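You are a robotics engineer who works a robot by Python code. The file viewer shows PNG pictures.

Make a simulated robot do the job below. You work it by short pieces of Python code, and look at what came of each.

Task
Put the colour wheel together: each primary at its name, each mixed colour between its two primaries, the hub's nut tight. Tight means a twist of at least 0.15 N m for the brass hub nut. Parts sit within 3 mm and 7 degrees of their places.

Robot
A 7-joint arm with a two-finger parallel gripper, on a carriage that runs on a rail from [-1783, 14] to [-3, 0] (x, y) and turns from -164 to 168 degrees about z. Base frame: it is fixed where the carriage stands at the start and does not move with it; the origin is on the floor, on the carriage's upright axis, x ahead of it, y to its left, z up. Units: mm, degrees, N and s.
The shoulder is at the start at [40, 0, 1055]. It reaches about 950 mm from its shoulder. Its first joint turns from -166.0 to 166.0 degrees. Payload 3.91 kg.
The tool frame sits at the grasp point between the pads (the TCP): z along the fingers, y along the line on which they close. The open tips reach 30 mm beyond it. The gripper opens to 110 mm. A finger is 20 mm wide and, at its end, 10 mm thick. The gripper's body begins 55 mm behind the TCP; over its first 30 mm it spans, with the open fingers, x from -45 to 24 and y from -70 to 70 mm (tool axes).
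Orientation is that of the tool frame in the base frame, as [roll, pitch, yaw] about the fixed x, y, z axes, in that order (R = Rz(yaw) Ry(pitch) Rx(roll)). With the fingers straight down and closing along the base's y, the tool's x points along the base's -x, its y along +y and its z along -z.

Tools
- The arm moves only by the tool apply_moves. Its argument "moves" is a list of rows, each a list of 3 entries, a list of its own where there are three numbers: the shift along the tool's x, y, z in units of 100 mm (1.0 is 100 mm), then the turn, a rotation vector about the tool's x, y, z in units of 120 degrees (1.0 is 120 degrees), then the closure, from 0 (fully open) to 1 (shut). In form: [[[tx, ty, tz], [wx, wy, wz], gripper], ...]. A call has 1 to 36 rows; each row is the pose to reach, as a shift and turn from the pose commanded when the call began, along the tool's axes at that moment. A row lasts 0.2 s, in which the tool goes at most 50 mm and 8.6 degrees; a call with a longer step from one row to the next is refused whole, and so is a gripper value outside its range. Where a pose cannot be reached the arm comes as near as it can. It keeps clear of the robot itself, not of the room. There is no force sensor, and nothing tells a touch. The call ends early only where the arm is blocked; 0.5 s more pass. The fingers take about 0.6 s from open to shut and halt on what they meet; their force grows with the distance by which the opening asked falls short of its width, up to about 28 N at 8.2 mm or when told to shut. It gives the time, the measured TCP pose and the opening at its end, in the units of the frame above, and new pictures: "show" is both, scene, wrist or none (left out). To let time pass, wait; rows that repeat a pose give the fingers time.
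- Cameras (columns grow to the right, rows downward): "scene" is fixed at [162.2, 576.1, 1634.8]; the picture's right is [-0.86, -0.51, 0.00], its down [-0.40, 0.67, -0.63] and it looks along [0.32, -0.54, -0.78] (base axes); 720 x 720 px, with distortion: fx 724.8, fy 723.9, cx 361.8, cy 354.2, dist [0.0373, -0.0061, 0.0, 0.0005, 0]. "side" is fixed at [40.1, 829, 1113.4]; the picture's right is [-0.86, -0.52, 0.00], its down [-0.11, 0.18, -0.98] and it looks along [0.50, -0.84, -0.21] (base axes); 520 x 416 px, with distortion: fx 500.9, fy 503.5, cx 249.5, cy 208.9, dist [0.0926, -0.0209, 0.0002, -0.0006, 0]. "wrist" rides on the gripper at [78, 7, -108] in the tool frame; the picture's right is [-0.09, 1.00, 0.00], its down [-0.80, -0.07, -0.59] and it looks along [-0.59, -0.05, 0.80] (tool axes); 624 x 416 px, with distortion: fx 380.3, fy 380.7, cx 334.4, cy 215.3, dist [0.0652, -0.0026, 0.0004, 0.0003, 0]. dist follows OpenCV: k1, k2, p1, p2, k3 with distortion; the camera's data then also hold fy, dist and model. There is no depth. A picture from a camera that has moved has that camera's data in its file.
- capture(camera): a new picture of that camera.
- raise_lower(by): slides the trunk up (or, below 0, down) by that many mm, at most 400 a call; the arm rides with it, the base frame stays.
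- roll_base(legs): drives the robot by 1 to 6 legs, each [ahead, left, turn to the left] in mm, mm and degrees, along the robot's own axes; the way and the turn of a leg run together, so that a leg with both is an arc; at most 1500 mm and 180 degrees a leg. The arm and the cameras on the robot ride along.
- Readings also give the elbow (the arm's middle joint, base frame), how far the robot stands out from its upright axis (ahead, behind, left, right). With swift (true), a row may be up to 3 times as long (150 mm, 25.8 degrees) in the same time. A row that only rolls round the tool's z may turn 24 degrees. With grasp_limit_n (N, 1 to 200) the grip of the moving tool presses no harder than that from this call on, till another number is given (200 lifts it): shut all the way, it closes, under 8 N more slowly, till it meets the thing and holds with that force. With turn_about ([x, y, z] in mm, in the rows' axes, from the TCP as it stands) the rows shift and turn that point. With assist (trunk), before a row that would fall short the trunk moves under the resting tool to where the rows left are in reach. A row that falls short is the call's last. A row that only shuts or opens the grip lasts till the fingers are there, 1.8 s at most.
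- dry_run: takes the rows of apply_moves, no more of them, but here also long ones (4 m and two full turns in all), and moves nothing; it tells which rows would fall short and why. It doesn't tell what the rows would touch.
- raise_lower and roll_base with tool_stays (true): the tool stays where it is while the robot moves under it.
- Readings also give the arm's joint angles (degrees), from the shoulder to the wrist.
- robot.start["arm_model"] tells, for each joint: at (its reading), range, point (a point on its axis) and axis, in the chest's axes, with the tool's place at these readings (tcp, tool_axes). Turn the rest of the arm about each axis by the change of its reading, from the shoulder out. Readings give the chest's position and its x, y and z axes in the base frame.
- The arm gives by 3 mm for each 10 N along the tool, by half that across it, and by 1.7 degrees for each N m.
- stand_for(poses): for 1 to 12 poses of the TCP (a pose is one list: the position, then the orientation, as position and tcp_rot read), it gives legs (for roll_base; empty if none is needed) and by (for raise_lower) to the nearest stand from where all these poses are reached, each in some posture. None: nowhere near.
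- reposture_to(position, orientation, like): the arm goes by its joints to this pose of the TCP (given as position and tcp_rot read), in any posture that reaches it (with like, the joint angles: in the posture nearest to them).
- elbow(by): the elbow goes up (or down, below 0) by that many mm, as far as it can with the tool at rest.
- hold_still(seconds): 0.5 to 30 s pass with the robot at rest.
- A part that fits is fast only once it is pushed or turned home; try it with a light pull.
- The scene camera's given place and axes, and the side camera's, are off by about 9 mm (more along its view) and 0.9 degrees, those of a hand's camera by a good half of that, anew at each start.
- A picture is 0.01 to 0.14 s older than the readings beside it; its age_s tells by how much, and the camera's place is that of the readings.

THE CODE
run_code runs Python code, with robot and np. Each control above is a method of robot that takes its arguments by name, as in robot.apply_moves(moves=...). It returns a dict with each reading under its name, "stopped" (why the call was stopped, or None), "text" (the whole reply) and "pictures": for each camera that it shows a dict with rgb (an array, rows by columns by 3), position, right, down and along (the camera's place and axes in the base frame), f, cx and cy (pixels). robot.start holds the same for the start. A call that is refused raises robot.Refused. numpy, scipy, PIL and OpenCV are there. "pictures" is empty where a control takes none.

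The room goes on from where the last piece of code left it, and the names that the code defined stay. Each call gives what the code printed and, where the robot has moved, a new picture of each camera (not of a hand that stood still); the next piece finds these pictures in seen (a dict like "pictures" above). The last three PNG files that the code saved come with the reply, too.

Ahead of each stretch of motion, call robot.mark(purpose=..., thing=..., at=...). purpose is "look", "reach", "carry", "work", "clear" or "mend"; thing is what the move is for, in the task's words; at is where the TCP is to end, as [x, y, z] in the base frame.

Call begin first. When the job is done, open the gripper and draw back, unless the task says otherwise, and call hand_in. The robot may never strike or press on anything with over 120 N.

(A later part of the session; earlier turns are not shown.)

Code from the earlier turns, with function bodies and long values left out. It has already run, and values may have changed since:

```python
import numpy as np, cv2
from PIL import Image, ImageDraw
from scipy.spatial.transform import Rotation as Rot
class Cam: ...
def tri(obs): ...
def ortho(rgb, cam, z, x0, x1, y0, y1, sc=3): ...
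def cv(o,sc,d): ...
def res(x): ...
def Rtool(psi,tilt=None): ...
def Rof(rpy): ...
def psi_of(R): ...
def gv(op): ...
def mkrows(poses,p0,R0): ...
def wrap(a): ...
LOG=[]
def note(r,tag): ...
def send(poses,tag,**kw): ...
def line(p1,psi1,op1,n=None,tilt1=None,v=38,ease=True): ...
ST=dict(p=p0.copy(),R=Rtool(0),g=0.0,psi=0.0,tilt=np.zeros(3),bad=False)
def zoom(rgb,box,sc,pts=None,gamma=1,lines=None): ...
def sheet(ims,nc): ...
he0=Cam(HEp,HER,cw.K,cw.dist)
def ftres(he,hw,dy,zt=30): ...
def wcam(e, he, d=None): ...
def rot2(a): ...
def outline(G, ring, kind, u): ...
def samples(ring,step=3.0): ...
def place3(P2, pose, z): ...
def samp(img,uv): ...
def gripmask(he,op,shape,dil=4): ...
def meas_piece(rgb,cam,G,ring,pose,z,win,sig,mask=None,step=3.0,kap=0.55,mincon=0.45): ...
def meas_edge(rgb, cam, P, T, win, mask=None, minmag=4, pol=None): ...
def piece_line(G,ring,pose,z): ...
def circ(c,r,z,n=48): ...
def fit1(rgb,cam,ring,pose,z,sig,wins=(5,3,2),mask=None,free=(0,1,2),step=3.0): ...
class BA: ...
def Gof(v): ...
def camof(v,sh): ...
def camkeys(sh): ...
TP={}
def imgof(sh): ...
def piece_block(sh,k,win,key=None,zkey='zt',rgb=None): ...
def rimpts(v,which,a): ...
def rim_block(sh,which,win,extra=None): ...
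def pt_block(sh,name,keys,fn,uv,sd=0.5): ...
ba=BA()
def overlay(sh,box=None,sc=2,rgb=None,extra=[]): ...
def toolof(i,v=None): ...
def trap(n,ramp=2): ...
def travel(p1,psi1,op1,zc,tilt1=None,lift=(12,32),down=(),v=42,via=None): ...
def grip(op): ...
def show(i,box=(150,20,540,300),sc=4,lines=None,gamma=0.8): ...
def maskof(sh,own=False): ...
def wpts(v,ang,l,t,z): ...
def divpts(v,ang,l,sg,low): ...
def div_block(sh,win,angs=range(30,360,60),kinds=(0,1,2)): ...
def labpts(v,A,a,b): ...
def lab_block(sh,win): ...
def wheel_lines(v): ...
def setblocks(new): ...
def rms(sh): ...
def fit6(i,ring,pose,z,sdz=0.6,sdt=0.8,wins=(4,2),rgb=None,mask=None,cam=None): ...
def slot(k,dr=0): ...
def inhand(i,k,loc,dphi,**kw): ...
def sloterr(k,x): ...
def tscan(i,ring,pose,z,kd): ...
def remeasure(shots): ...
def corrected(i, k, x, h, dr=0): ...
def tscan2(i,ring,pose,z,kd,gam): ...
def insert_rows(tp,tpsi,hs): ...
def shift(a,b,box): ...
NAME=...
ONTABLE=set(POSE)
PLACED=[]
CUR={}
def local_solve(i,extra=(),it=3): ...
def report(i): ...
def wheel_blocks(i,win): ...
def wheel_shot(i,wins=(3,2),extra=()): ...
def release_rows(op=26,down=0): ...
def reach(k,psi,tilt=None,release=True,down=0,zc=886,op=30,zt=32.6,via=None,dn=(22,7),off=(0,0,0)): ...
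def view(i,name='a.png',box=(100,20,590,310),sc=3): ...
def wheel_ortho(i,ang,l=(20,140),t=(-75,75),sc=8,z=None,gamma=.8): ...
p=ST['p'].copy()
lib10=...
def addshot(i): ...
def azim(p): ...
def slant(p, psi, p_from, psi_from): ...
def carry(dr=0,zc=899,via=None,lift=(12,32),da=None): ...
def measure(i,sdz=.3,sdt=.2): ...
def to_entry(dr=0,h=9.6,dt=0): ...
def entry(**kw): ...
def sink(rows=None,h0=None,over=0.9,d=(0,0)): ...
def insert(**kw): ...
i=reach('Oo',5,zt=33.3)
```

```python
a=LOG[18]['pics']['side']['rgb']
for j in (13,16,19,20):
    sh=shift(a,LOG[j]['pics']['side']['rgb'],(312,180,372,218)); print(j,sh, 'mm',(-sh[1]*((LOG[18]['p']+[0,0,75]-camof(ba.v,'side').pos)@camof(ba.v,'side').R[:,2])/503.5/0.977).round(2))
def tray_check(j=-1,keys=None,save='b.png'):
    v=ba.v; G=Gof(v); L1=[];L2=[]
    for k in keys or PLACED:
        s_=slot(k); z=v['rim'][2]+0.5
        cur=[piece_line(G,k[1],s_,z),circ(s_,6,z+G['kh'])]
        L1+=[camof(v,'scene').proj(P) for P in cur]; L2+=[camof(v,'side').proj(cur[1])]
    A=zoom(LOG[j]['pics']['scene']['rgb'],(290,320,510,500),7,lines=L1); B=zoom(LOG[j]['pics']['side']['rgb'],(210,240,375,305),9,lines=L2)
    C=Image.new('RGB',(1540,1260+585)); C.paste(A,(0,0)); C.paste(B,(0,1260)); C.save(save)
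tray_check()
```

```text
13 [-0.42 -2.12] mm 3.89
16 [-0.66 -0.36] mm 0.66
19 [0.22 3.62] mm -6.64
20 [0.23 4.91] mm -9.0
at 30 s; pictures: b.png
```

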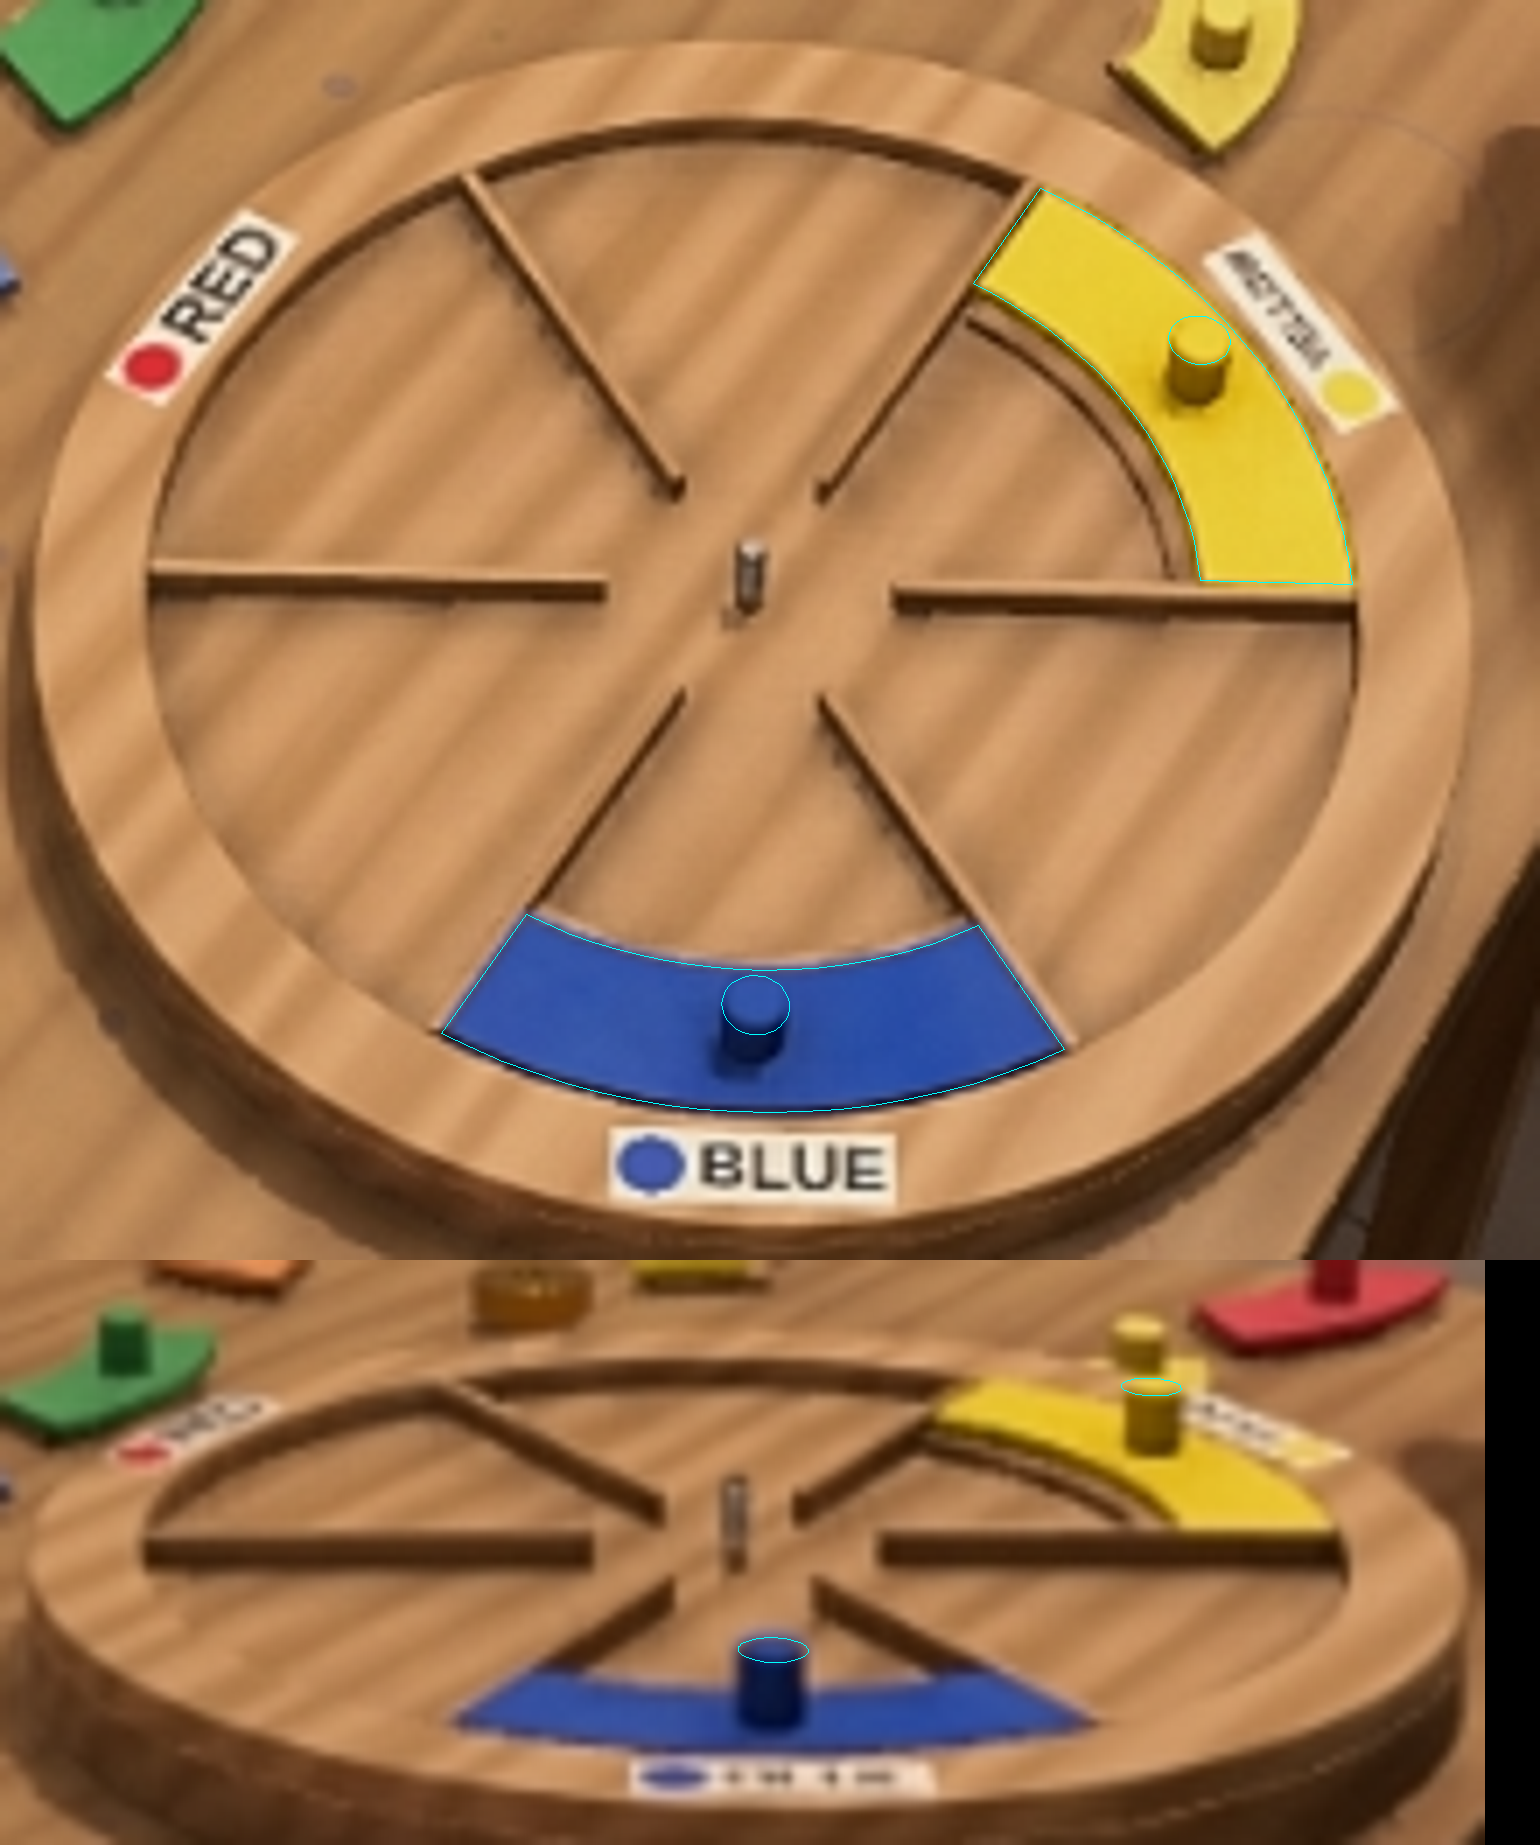

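```python
for j,e in enumerate(LOG): print(j,e['tag'],e['t'],{k:p.get('age_s') for k,p in e['pics'].items()})
ref=LOG[-1]['pics']['wrist']['rgb']
print('seen',seen['wrist']['age_s'],shift(ref,seen['wrist']['rgb'],(200,20,500,140)))
for _ in range(6):
    p=robot.capture(camera='wrist')['pictures']['wrist']; print(p['age_s'],p['position'],shift(ref,p['rgb'],(200,20,500,140)))
```

```text
0 start 0 {'scene': 0.127, 'wrist': 0.101, 'side': 0.13}
1 trunk 1.6 {'wrist': 0.109, 'scene': 0.102, 'side': 0.105}
2 to Bo 1 3.0 {'wrist': 0.129, 'scene': 0.122, 'side': 0.125}
3 hover Bo 4.1 {'wrist': 0.107, 'scene': 0.134, 'side': 0.103}
4 grasp Bo 5.2 {'wrist': 0.119, 'scene': 0.111, 'side': 0.114}
5 hover place Bo 8.3 {'wrist': 0.103, 'scene': 0.129, 'side': 0.132}
6 low Bo 9.2 {'wrist': 0.116, 'scene': 0.108, 'side': 0.111}
7 in Bo 10.1 {'wrist': 0.128, 'scene': 0.12, 'side': 0.123}
8 press Bo 10.9 {'wrist': 0.124, 'scene': 0.116, 'side': 0.119}
9 pull Bo 11.6 {'wrist': 0.12, 'scene': 0.113, 'side': 0.115}
10 rest 12.6 {'wrist': 0.115, 'scene': 0.108, 'side': 0.111}
11 let go Bo 13.3 {'wrist': 0.112, 'scene': 0.104, 'side': 0.107}
12 grasp Yo 16.1 {'wrist': 0.131, 'scene': 0.124, 'side': 0.127}
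13 hover Yo 20.8 {'wrist': 0.108, 'scene': 0.134, 'side': 0.103}
14 in Yo 22.0 {'wrist': 0.119, 'scene': 0.112, 'side': 0.114}
15 mend Yo 23.0 {'wrist': 0.114, 'scene': 0.107, 'side': 0.109}
16 mend Yo up 23.7 {'wrist': 0.127, 'scene': 0.12, 'side': 0.122}
17 mend Yo shift 24.2 {'wrist': 0.108, 'scene': 0.134, 'side': 0.103}
18 mend Yo shift2 24.7 {'wrist': 0.105, 'scene': 0.132, 'side': 0.134}
19 in Yo 25.4 {'wrist': 0.118, 'scene': 0.111, 'side': 0.114}
20 let go Yo 26.0 {'wrist': 0.115, 'scene': 0.108, 'side': 0.111}
21 grasp Oo 30.3 {'wrist': 0.127, 'scene': 0.12, 'side': 0.123}
seen 0.127 [0. 0.]
0.127 [ 212.2 -140.3  948.2] [-0.  0.]
0.127 [ 212.2 -140.3  948.2] [0. 0.]
0.127 [ 212.2 -140.3  948.2] [ 0.01 -0.  ]
0.127 [ 212.2 -140.3  948.2] [-0.01  0.  ]
0.127 [ 212.2 -140.3  948.2] [ 0.01 -0.01]
0.127 [ 212.2 -140.3  948.2] [-0.  0.]
at 30 s; pictures: none, as the robot has not moved
```

```python
src=open('lib10.py').read().replace("for l in (16.5,11,8.3)]","for l in (16.5,11,8.6,8.3)]").replace("for u in (0.28,0.68,1)]","for u in (0.28,0.68,0.96,1)]")
open('lib10.py','w').write(src); exec(src)
CUR['loc']=CUR['loc']-[0,0,0.5]
i=carry(dr=0.1); view(i)
```

```text
[22] hover Oo t=34.5 p=[464.9 -18.  874.3] psi=-84.1 op=10.3 err=[ 0.8  0.2 -0.4] dR=[-0.    0.   -0.19] j=[-2.1, 17.6, -5.1, 119.2, 2.1, 43.3, 79.7] chestz=963.8 stopped=None
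[("p('Yi',)", 19, 2.1), ("r('in',)", 13, 1.9), ("r('out',)", 17, 1.0), ('d()', 46, 2.0), ('l()', 42, 0.9)]
tool - commanded [ 0.45 -0.07 -1.08] [-0.14 -0.11 -0.14]
in hand [ 0.49  0.16 31.96] dphi 0.18 tilt [-0.02 -0.01] fit 0.23 [21, 31, 12, 12] | slot error r,t,deg,z [ 2.14  1.12  0.44 16.9 ]
at 35 s; pictures: scene, wrist, side, a.png
```

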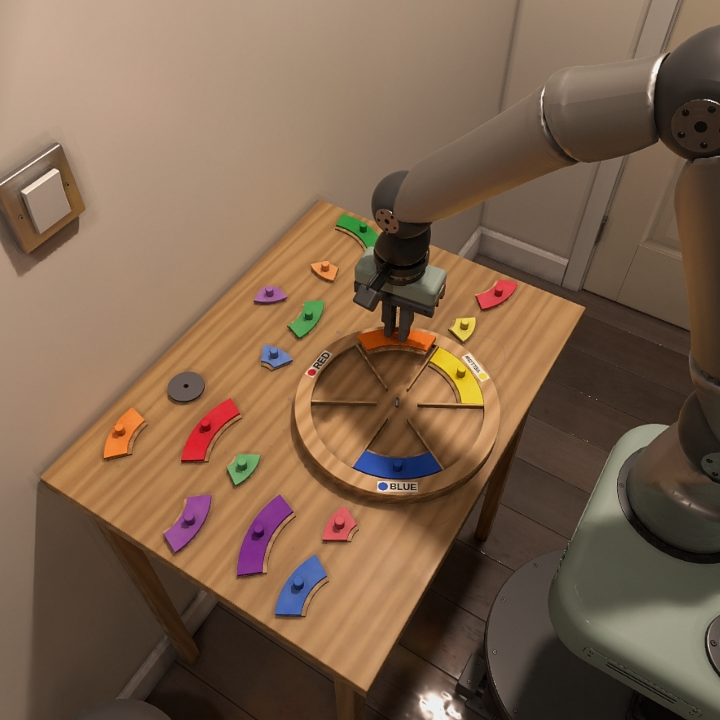

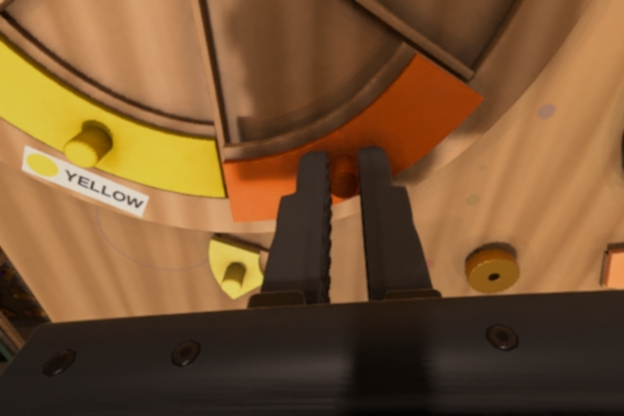

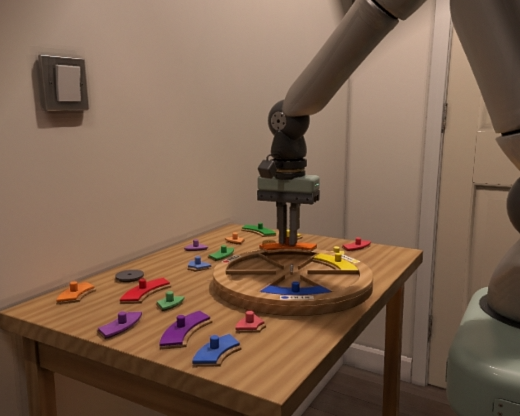

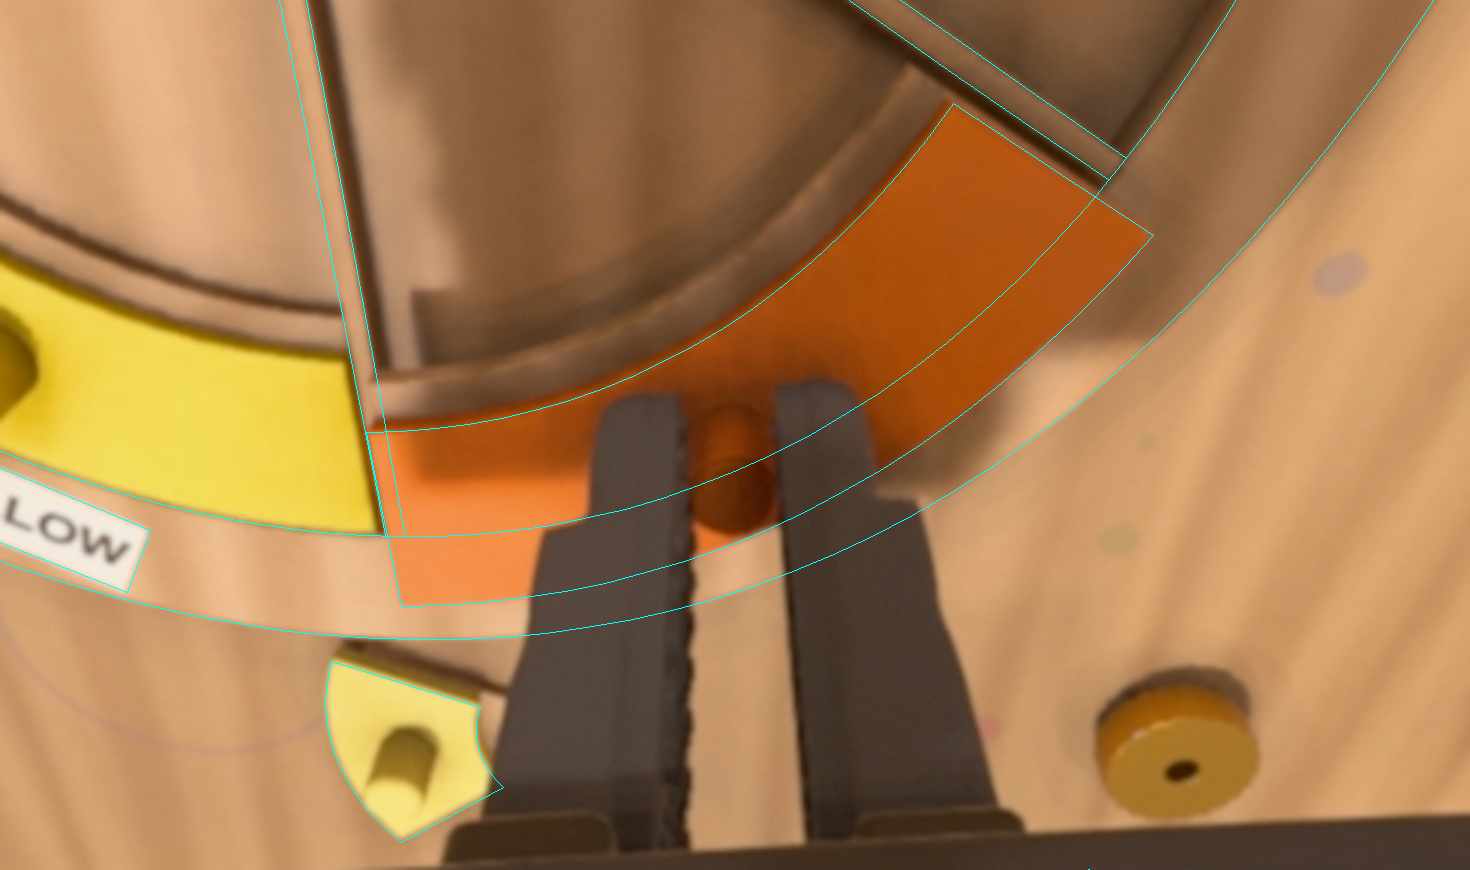

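```python
for j in (12,14,15,16,17,19,21): ba.pri['d%d'%j]=(np.zeros(6),np.array([.7,.7,1.2,.09,.09,.09]))
ba.solve(3)
for k in ['he','zt','geoo','geom','geoi','wheel','rim','div','lab']: print(k,ba.v[k].round(2))
measure(i)
for b in ba.blocks:
    if b[0] in (('div',i),('rim',i,'in')): print(b[0],(b[2](ba.v)*0.4).round(1))
def entry(**kw):
    rows=to_entry(**kw); rows.insert(1,(rows[1][0]+(rows[0][0]-rows[1][0])*0.08,rows[1][1],1.0))
    send(rows,'entry '+CUR['k']); i=len(LOG)-1; addshot(i); return measure(i)
i=entry(dr=0.1); view(i)
```

```text
cost 392.3 last step 0.047
he [-2.29 -3.12  6.68 -0.41 -0.55  0.12]
zt [806.93]
geoo [ 86.36 115.46   2.27  30.08 101.18]
geom [56.29 85.85  1.98 30.03 71.09]
geoi [25.96 55.38  1.71 29.93 40.73]
wheel [ 4.1259e+02  7.1480e+01 -3.6000e-01]
rim [116.24 137.51 824.72 816.88]
div [1.52 0.19]
lab [126.15   7.1   25.17]
[("p('Yi',)", 18, 1.2), ("r('in',)", 13, 2.1), ("r('out',)", 17, 0.9), ('d()', 47, 2.1), ('l()', 42, 0.7)]
tool - commanded [ 0.39  0.12 -0.99] [-0.12 -0.12 -0.11]
in hand [ 0.37  0.18 32.15] dphi 0.17 tilt [-0.02 -0.01] fit 0.23 [21, 31, 12, 12] | slot error r,t,deg,z [ 2.13  1.13  0.49 16.82]
('rim', 22, 'in') [ 0.9  1.2  1.   1.2  1.2  1.2  1.   1.  -0.2 -0.1 -0.1 -0.   0.3]
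('div', 22) [-0.  -0.   0.  -0.   0.   0.1  0.1 -0.  -0.  -0.1  0.  -0.   0.   0.
 -0.   0.  -0.1 -0.1  0.1  0.1  0.4 -1.4 -1.2 -1.5 -1.7 -1.7 -1.4 -1.6
 -1.6 -1.9 -1.8 -1.7 -1.7 -0.4 -0.6 -1.1 -0.5 -0.4 -0.3  0.1  0.1 -0.1
  0.1  0.1  0.3  0.2  0.1]
step: outward -2.04 sideways 1.13 down 7.22 yaw -0.49 planned sideways 1.92
[23] entry Oo t=35.5 p=[462.4 -16.3 867.1] psi=-84.5 op=10.3 err=[ 0.3  0.7 -0.4] dR=[-0.11  0.09 -0.1 ] j=[-2.3, 18.1, -5.1, 120.0, 2.2, 42.0, 80.2] chestz=963.8 stopped=None
[("p('Yi',)", 17, 0.9), ("r('in',)", 12, 2.1), ("r('out',)", 19, 0.8), ('d()', 45, 2.3), ('l()', 42, 0.8)]
tool - commanded [-0.27  0.04 -1.44] [-0.17 -0.14 -0.08]
in hand [ 0.34  0.14 32.18] dphi -0.03 tilt [ 0.02 -0.07] fit 0.24 [21, 34, 12, 12] | slot error r,t,deg,z [-0.11 -0.66 -0.01  9.12]
at 36 s; pictures: scene, wrist, side, a.png
```

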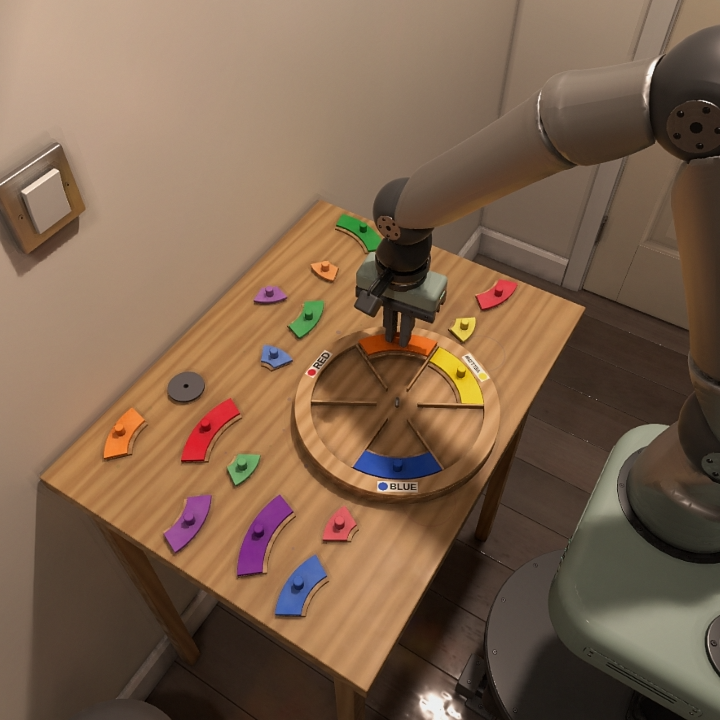

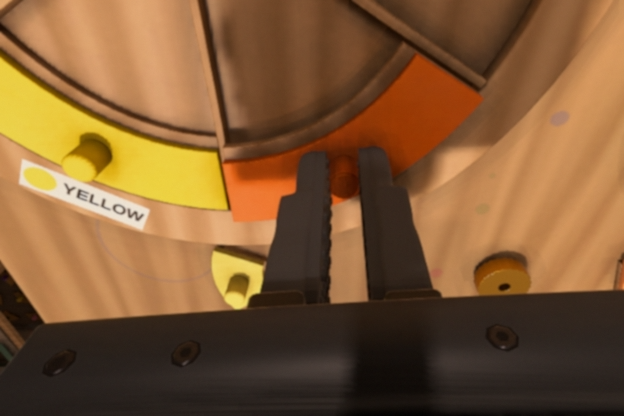

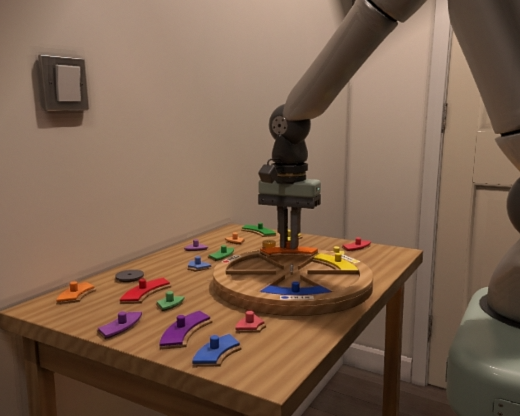

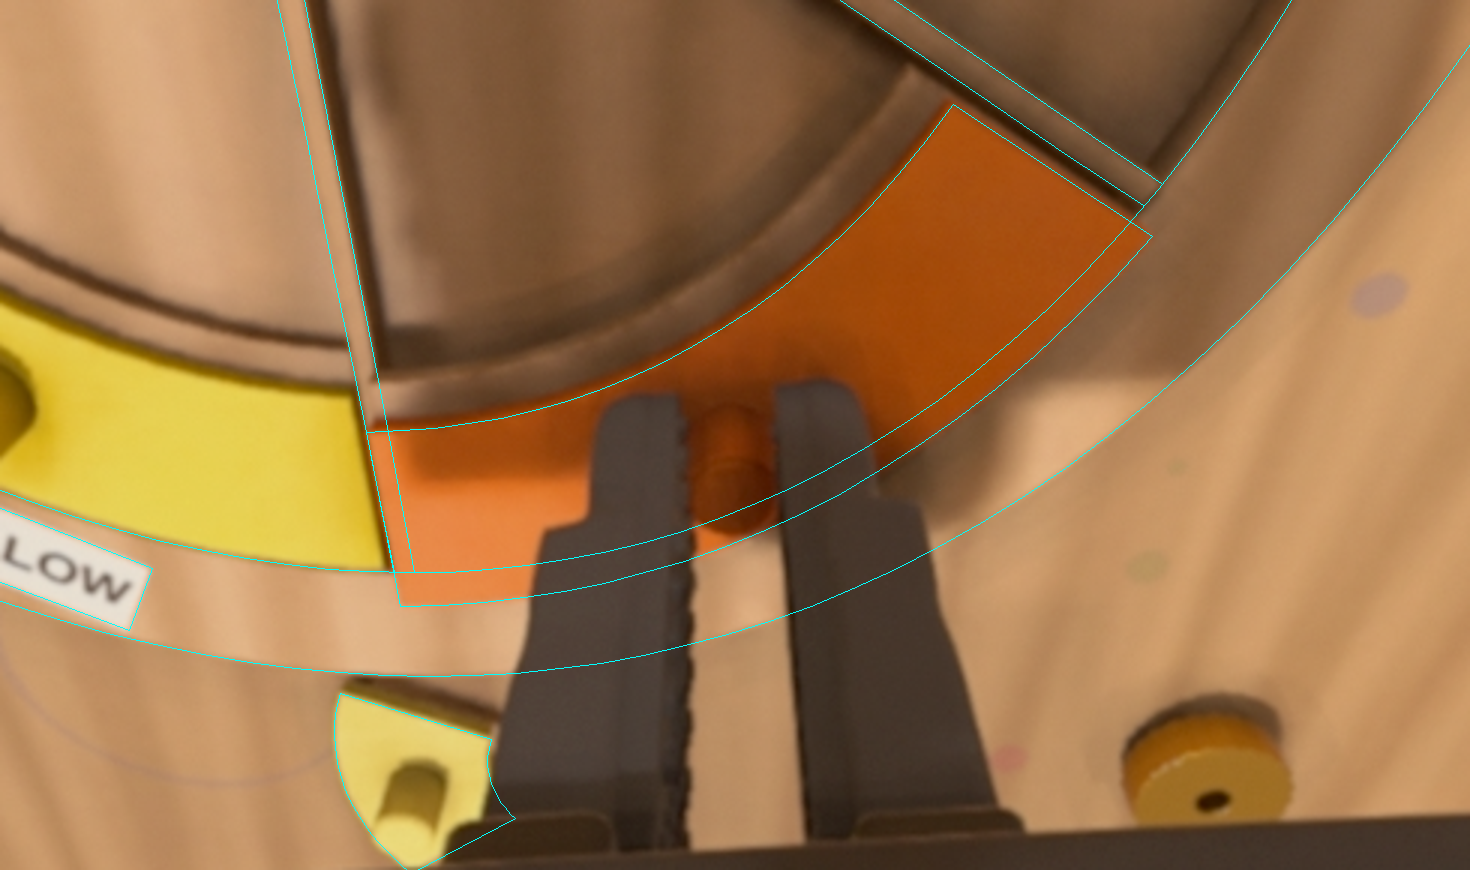

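```python
p=ST['p'].copy()
i=sink([(p+[0.6,0,-0.2],ST['R'],1.0)]); show(i,(150,20,540,260),4).save('a.png')
```

```text
[24] in Oo t=36.6 p=[463.  -17.  857.9] psi=-84.5 op=10.3 err=[ 0.3 -0.   0.1] dR=[-0.1  -0.01 -0.1 ] j=[-2.2, 19.0, -5.1, 120.4, 2.4, 40.7, 80.1] chestz=963.8 stopped=None
[("p('Yi',)", 17, 1.1), ("r('in',)", 12, 2.1), ("r('out',)", 19, 0.9), ('d()', 60, 2.1), ('l()', 38, 1.0)]
tool - commanded [-0.48  0.13  0.15] [-0.16 -0.19 -0.09]
in hand [ 0.25 -0.04 32.15] dphi -0.24 tilt [-0.08 -0.25] fit 0.2 [22, 33, 12, 12] | slot error r,t,deg,z [ 0.02 -0.45 -0.22  1.13]
at 37 s; pictures: scene, wrist, side, a.png
```

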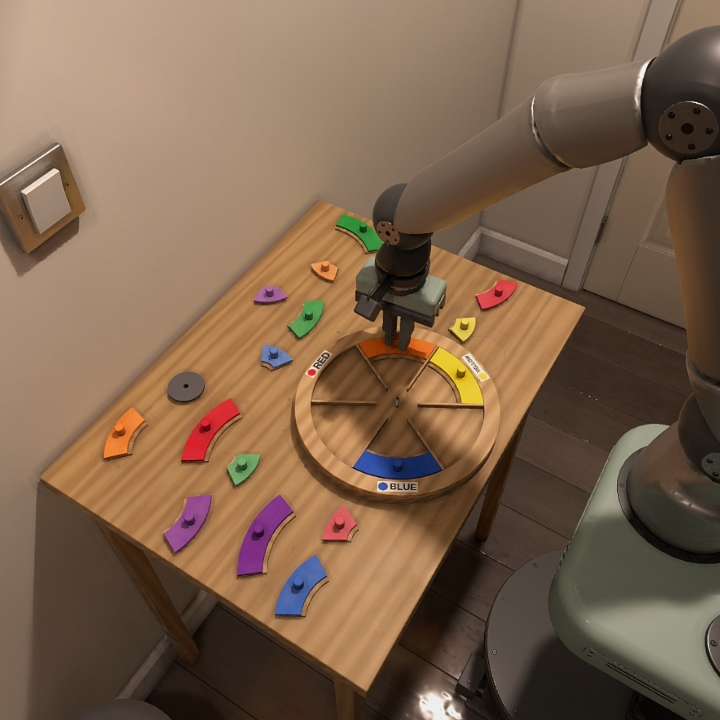

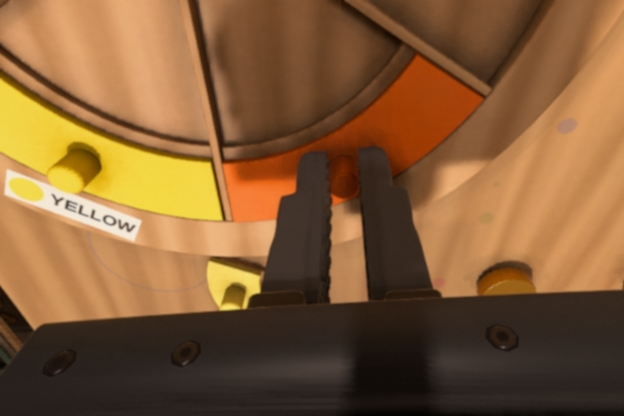

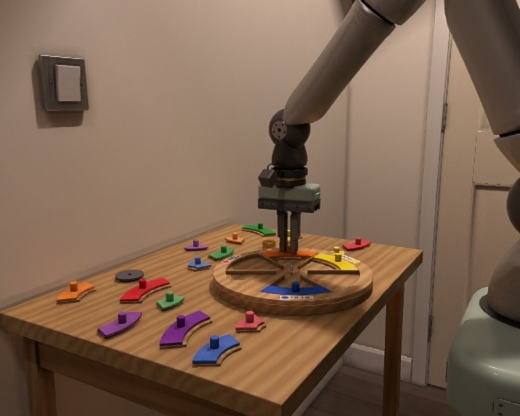

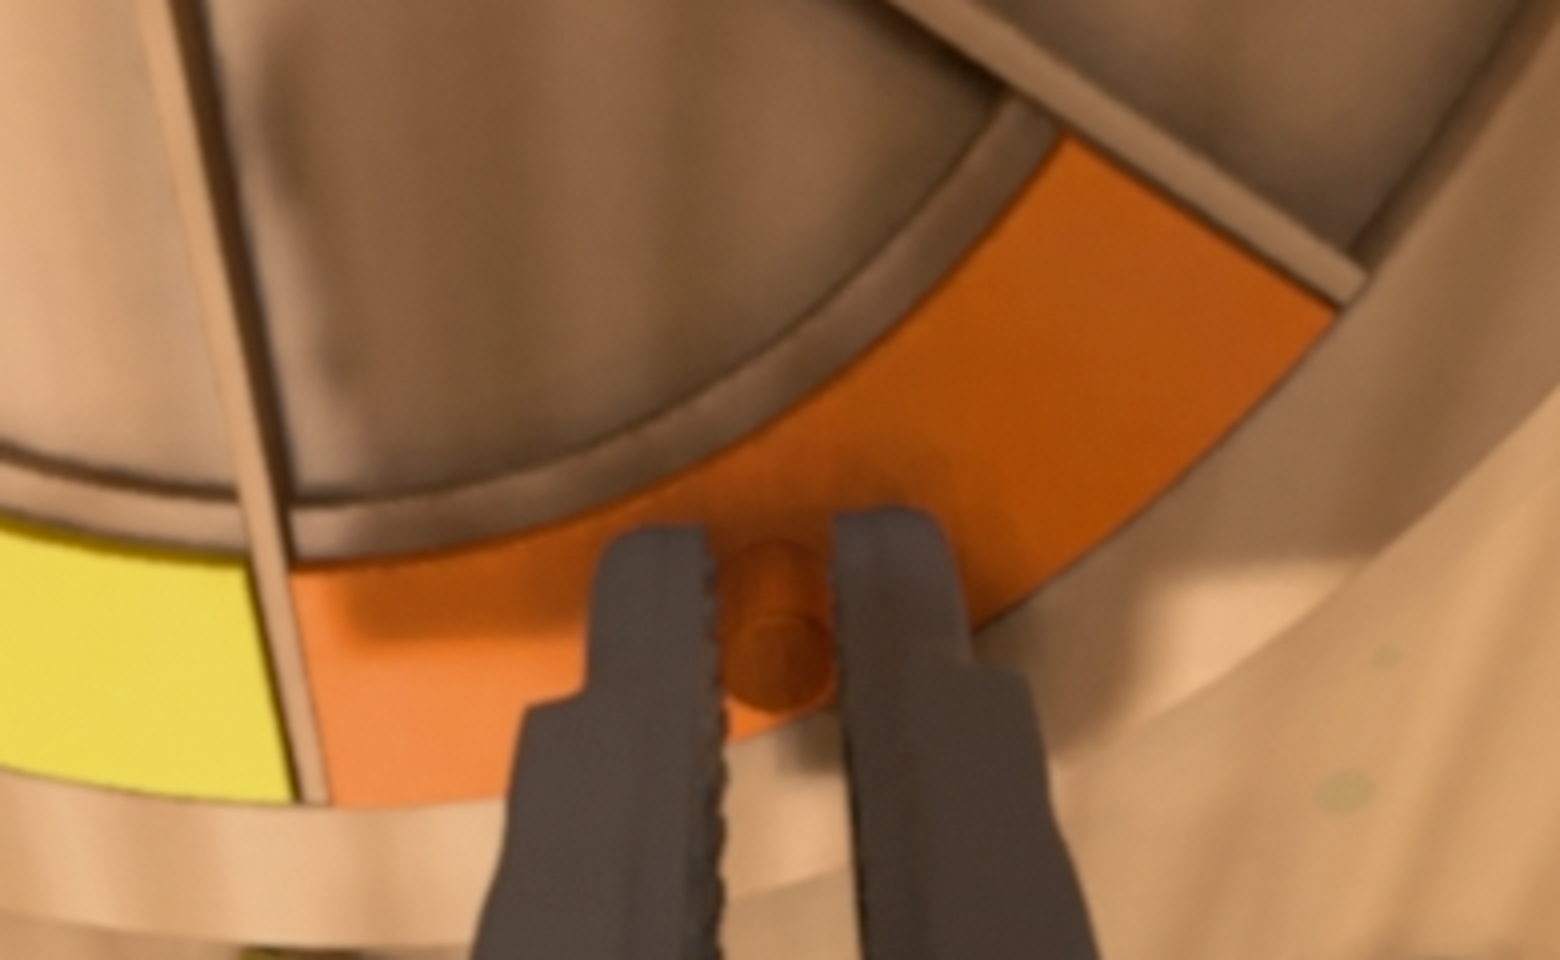

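```python
def reach(k,psi,tilt=None,release=True,zc=887,op=30,zt=33.6,via=None,dn=(22,7,0.8),off=(0,0,0)):
    v=ba.v; R=Rtool(psi,tilt)
    tgt=np.r_[v[k][:2],v['zt'][0]+6]-R@[0,0,zt-6]+np.array(off)
    ps=(grip(25) if release else [])+travel(tgt,psi,op,zc,tilt,lift=(12,26),down=dn,via=via)
    d=robot.dry_run(moves=mkrows(ps[-36:],ST['p'],ST['R']))['text']
    if 'every row' not in d: print('DRY',d); raise SystemExit
    if release:
        robot.mark(purpose='clear',thing=CUR['name'],at=list(map(float,ps[0][0])))
        r=robot.apply_moves(moves=mkrows(ps[:1],ST['p'],ST['R'])); ps=ps[1:]; PLACED.append(CUR['k'])
    robot.mark(purpose='reach',thing=NAME[k],at=list(map(float,tgt)))
    send(ps,'grasp '+k); i=len(LOG)-1; addshot(i)
    wheel_shot(i,(6,4,2.5,2),extra=(k,)); report(i)
    p,R=toolof(i); loc=R.T@(np.r_[ba.v[k][:2],ba.v['zt']]-p)
    CUR.clear(); CUR.update(k=k,name=NAME[k],loc=loc,dphi=ba.v[k][2]-psi_of(R),gi=i)
    print('knob in tool',loc.round(2),'phi',ba.v[k][2].round(2))
    return i
i=reach('Go',52); view(i)
```

```text
[25] grasp Go t=42.1 p=[ 639.2 -216.6  840.2] psi=51.9 op=28.9 err=[-0.7  0.4 -0.3] dR=[-0.36  0.03 -0.1 ] j=[30.2, 49.0, 18.1, 72.1, -15.7, 61.3, -62.3] chestz=963.8 stopped=None
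[("p('Go',)", 40, 0.6), ("p('Ym',)", 16, 0.9)]
tool - commanded [0.42 0.15 0.12] [-0.27  0.06 -0.06]
knob in tool [ 0.31  0.5  33.72] phi -108.41
at 42 s; pictures: scene, wrist, side, a.png
```

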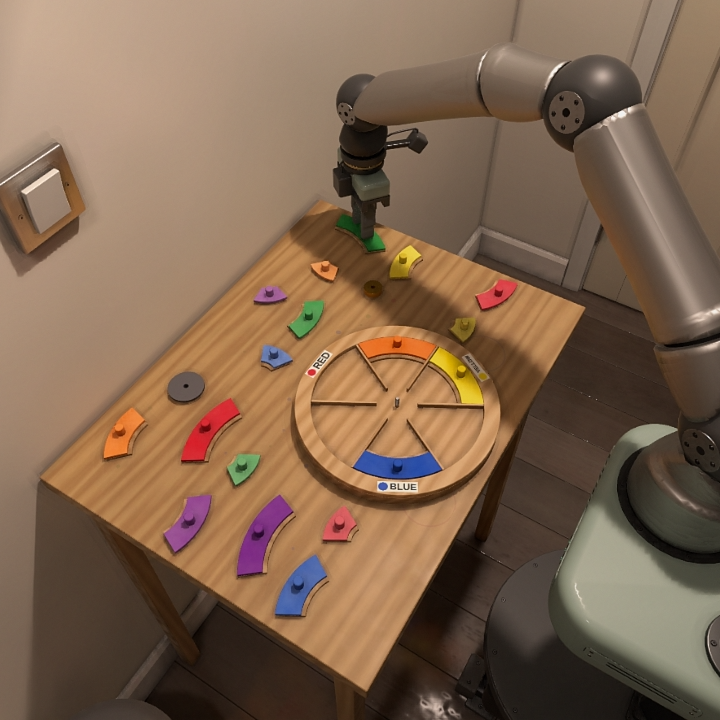

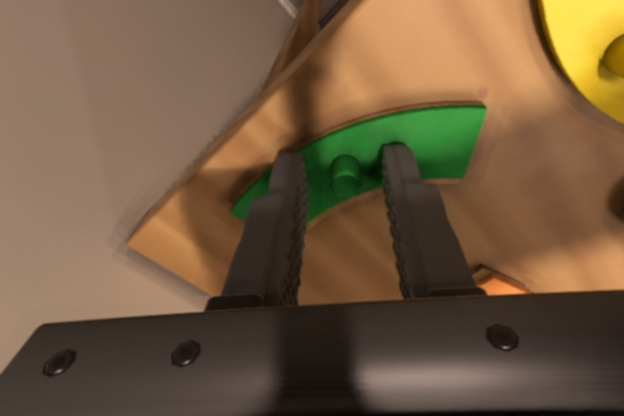

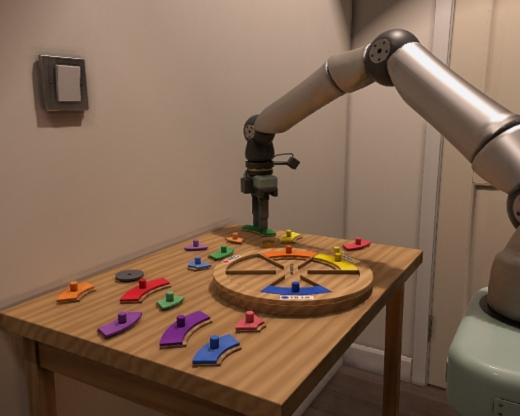

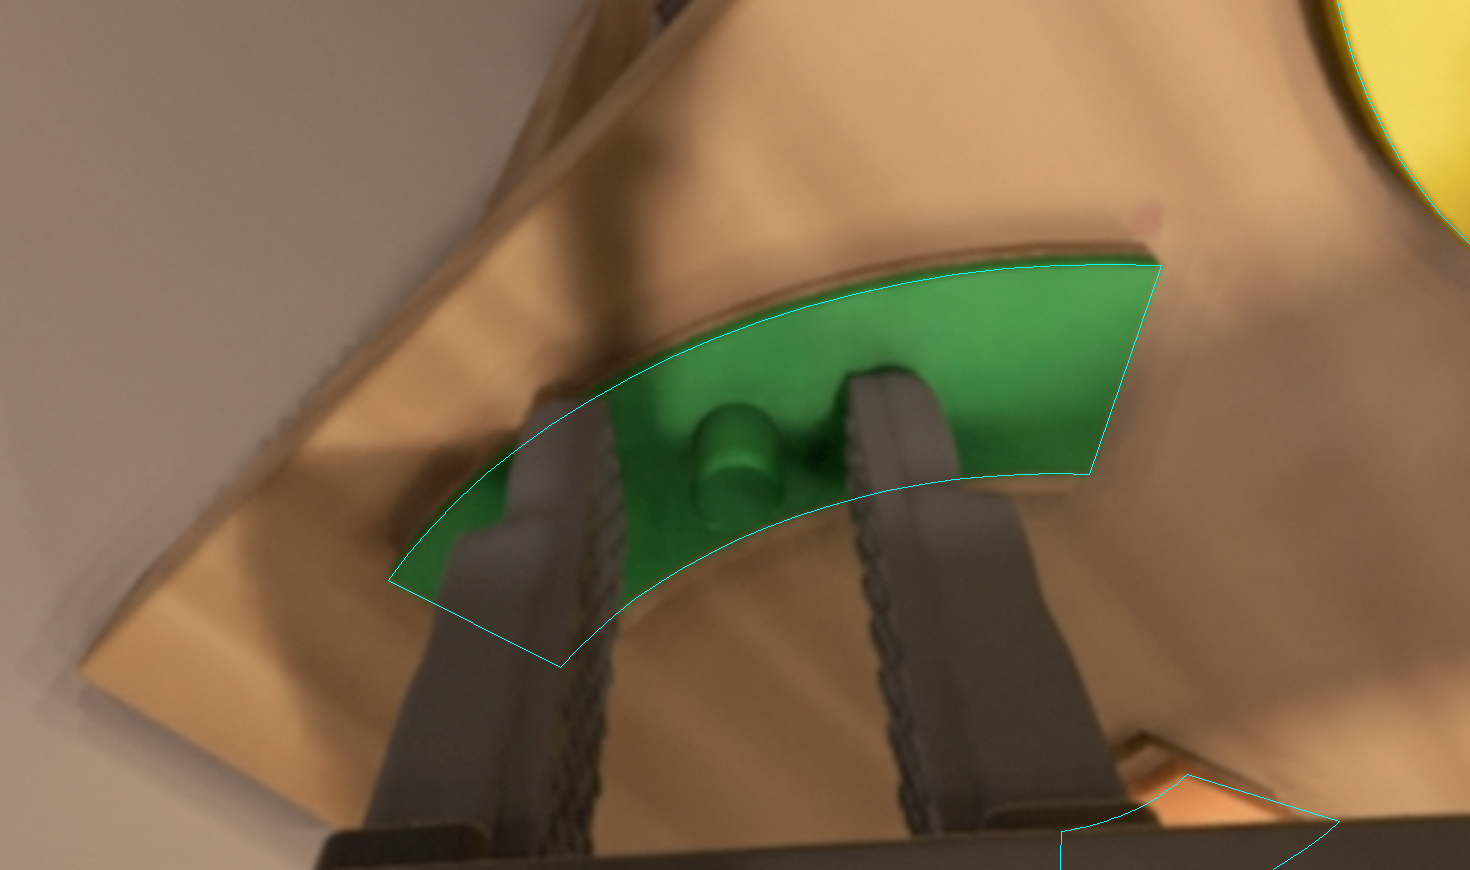

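```python
i=carry(dr=0.1); view(i)
```

```text
[26] hover Go t=46.3 p=[313.4  71.  876.1] psi=-19.2 op=10.5 err=[0.  0.1 0.5] dR=[-0.07 -0.19  0.33] j=[8.6, -0.4, 23.3, 143.3, 0.1, 37.1, 33.8] chestz=963.7 stopped=None
[("r('in',)", 34, 1.3), ("r('out',)", 34, 1.6), ('d()', 69, 0.7), ('l()', 58, 1.1)]
tool - commanded [ 0.85  0.11 -1.11] [ 0.02 -0.24  0.42]
in hand [3.000e-02 5.000e-02 3.336e+01] dphi 0.16 tilt [-0.03  0.89] fit 0.37 [48, 9, 7, 12] | slot error r,t,deg,z [-2.93  0.98  1.06 16.45]
at 46 s; pictures: scene, wrist, side, a.png
```

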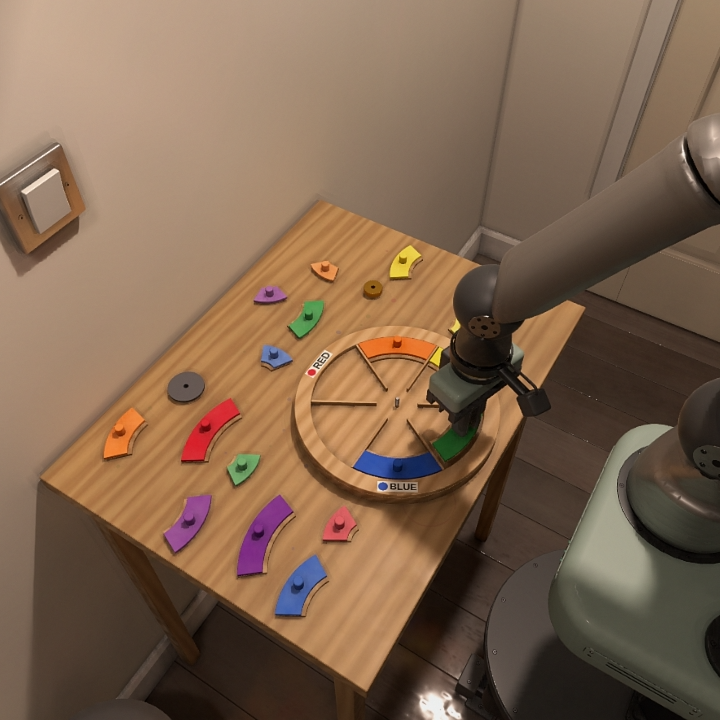

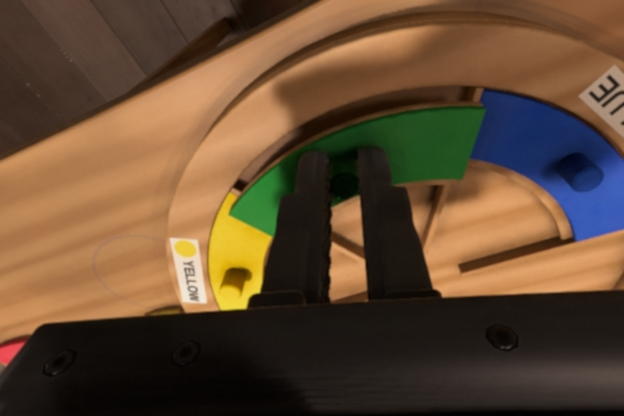

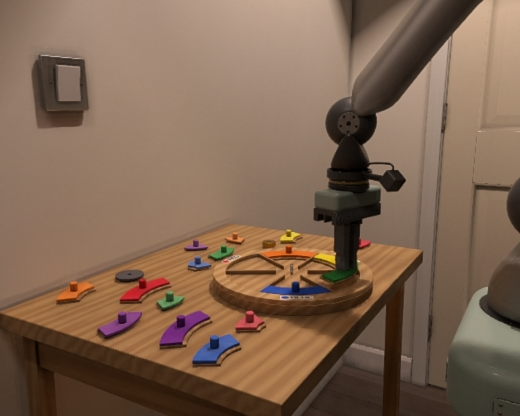

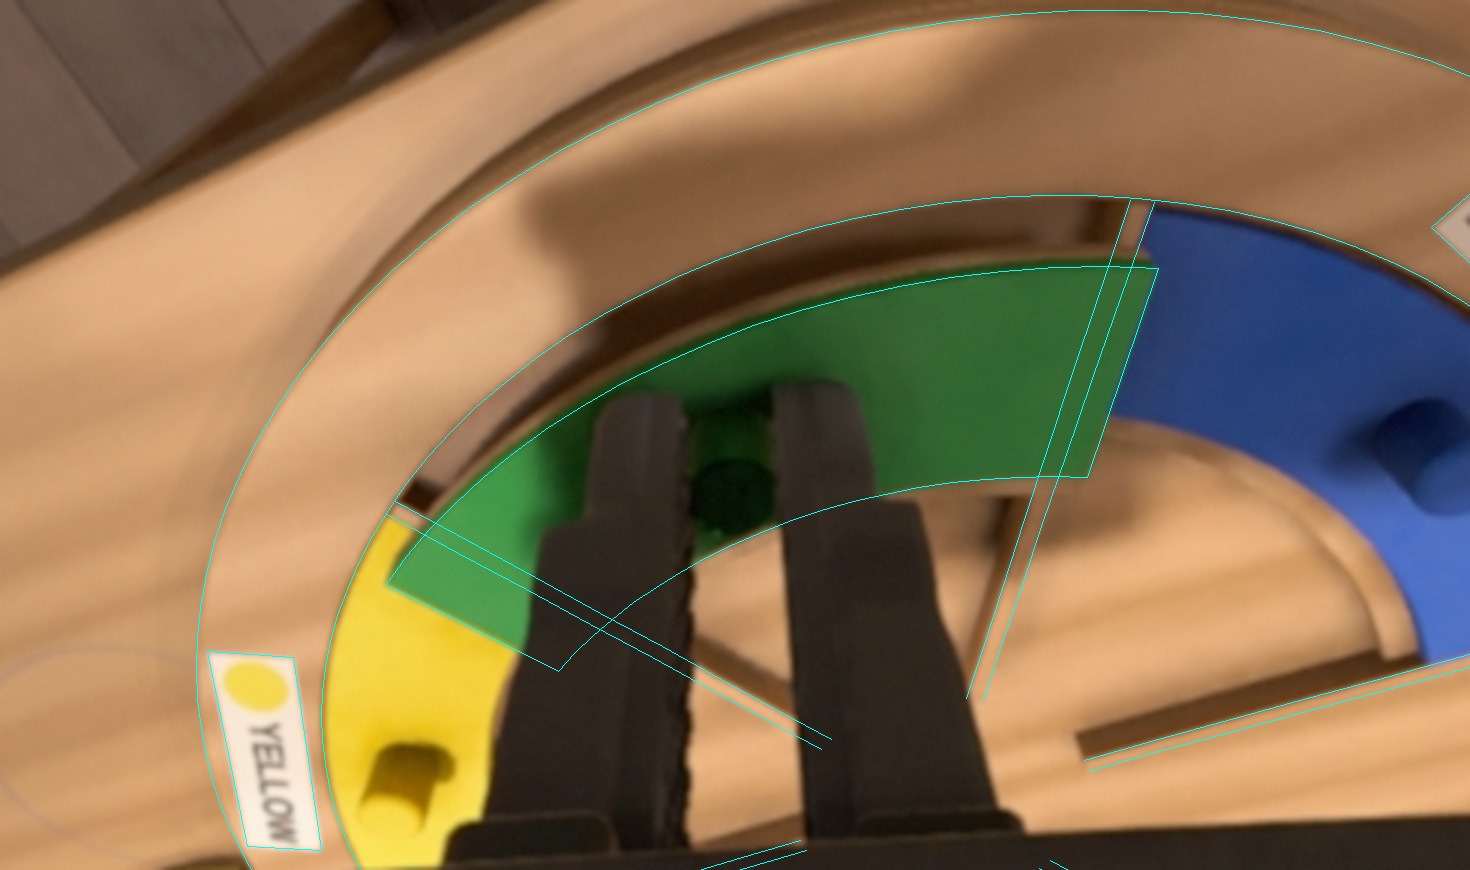

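```python
i=entry(dr=0.1); view(i)
```

```text
step: outward -2.67 sideways 1.75 down 6.85 yaw -1.06 planned sideways 1.92
[27] entry Go t=47.0 p=[310.7  71.  869.3] psi=-20.6 op=10.5 err=[ 0.4 -0.9  0.5] dR=[-0.09  0.04 -0.02] j=[8.5, 0.2, 23.4, 144.1, -0.3, 35.6, 35.8] chestz=963.7 stopped=None
[("r('in',)", 7, 1.3), ("r('out',)", 35, 1.3), ('d()', 66, 0.8), ('l()', 43, 1.5)]
tool - commanded [ 1.19 -0.66 -0.48] [-0.   -0.18  0.12]
in hand [1.300e-01 1.000e-02 3.326e+01] dphi -0.03 tilt [-0.06  0.88] fit 0.47 [46, 9, 7, 12] | slot error r,t,deg,z [-0.11  0.79 -0.32 10.34]
at 47 s; pictures: scene, wrist, side, a.png
```

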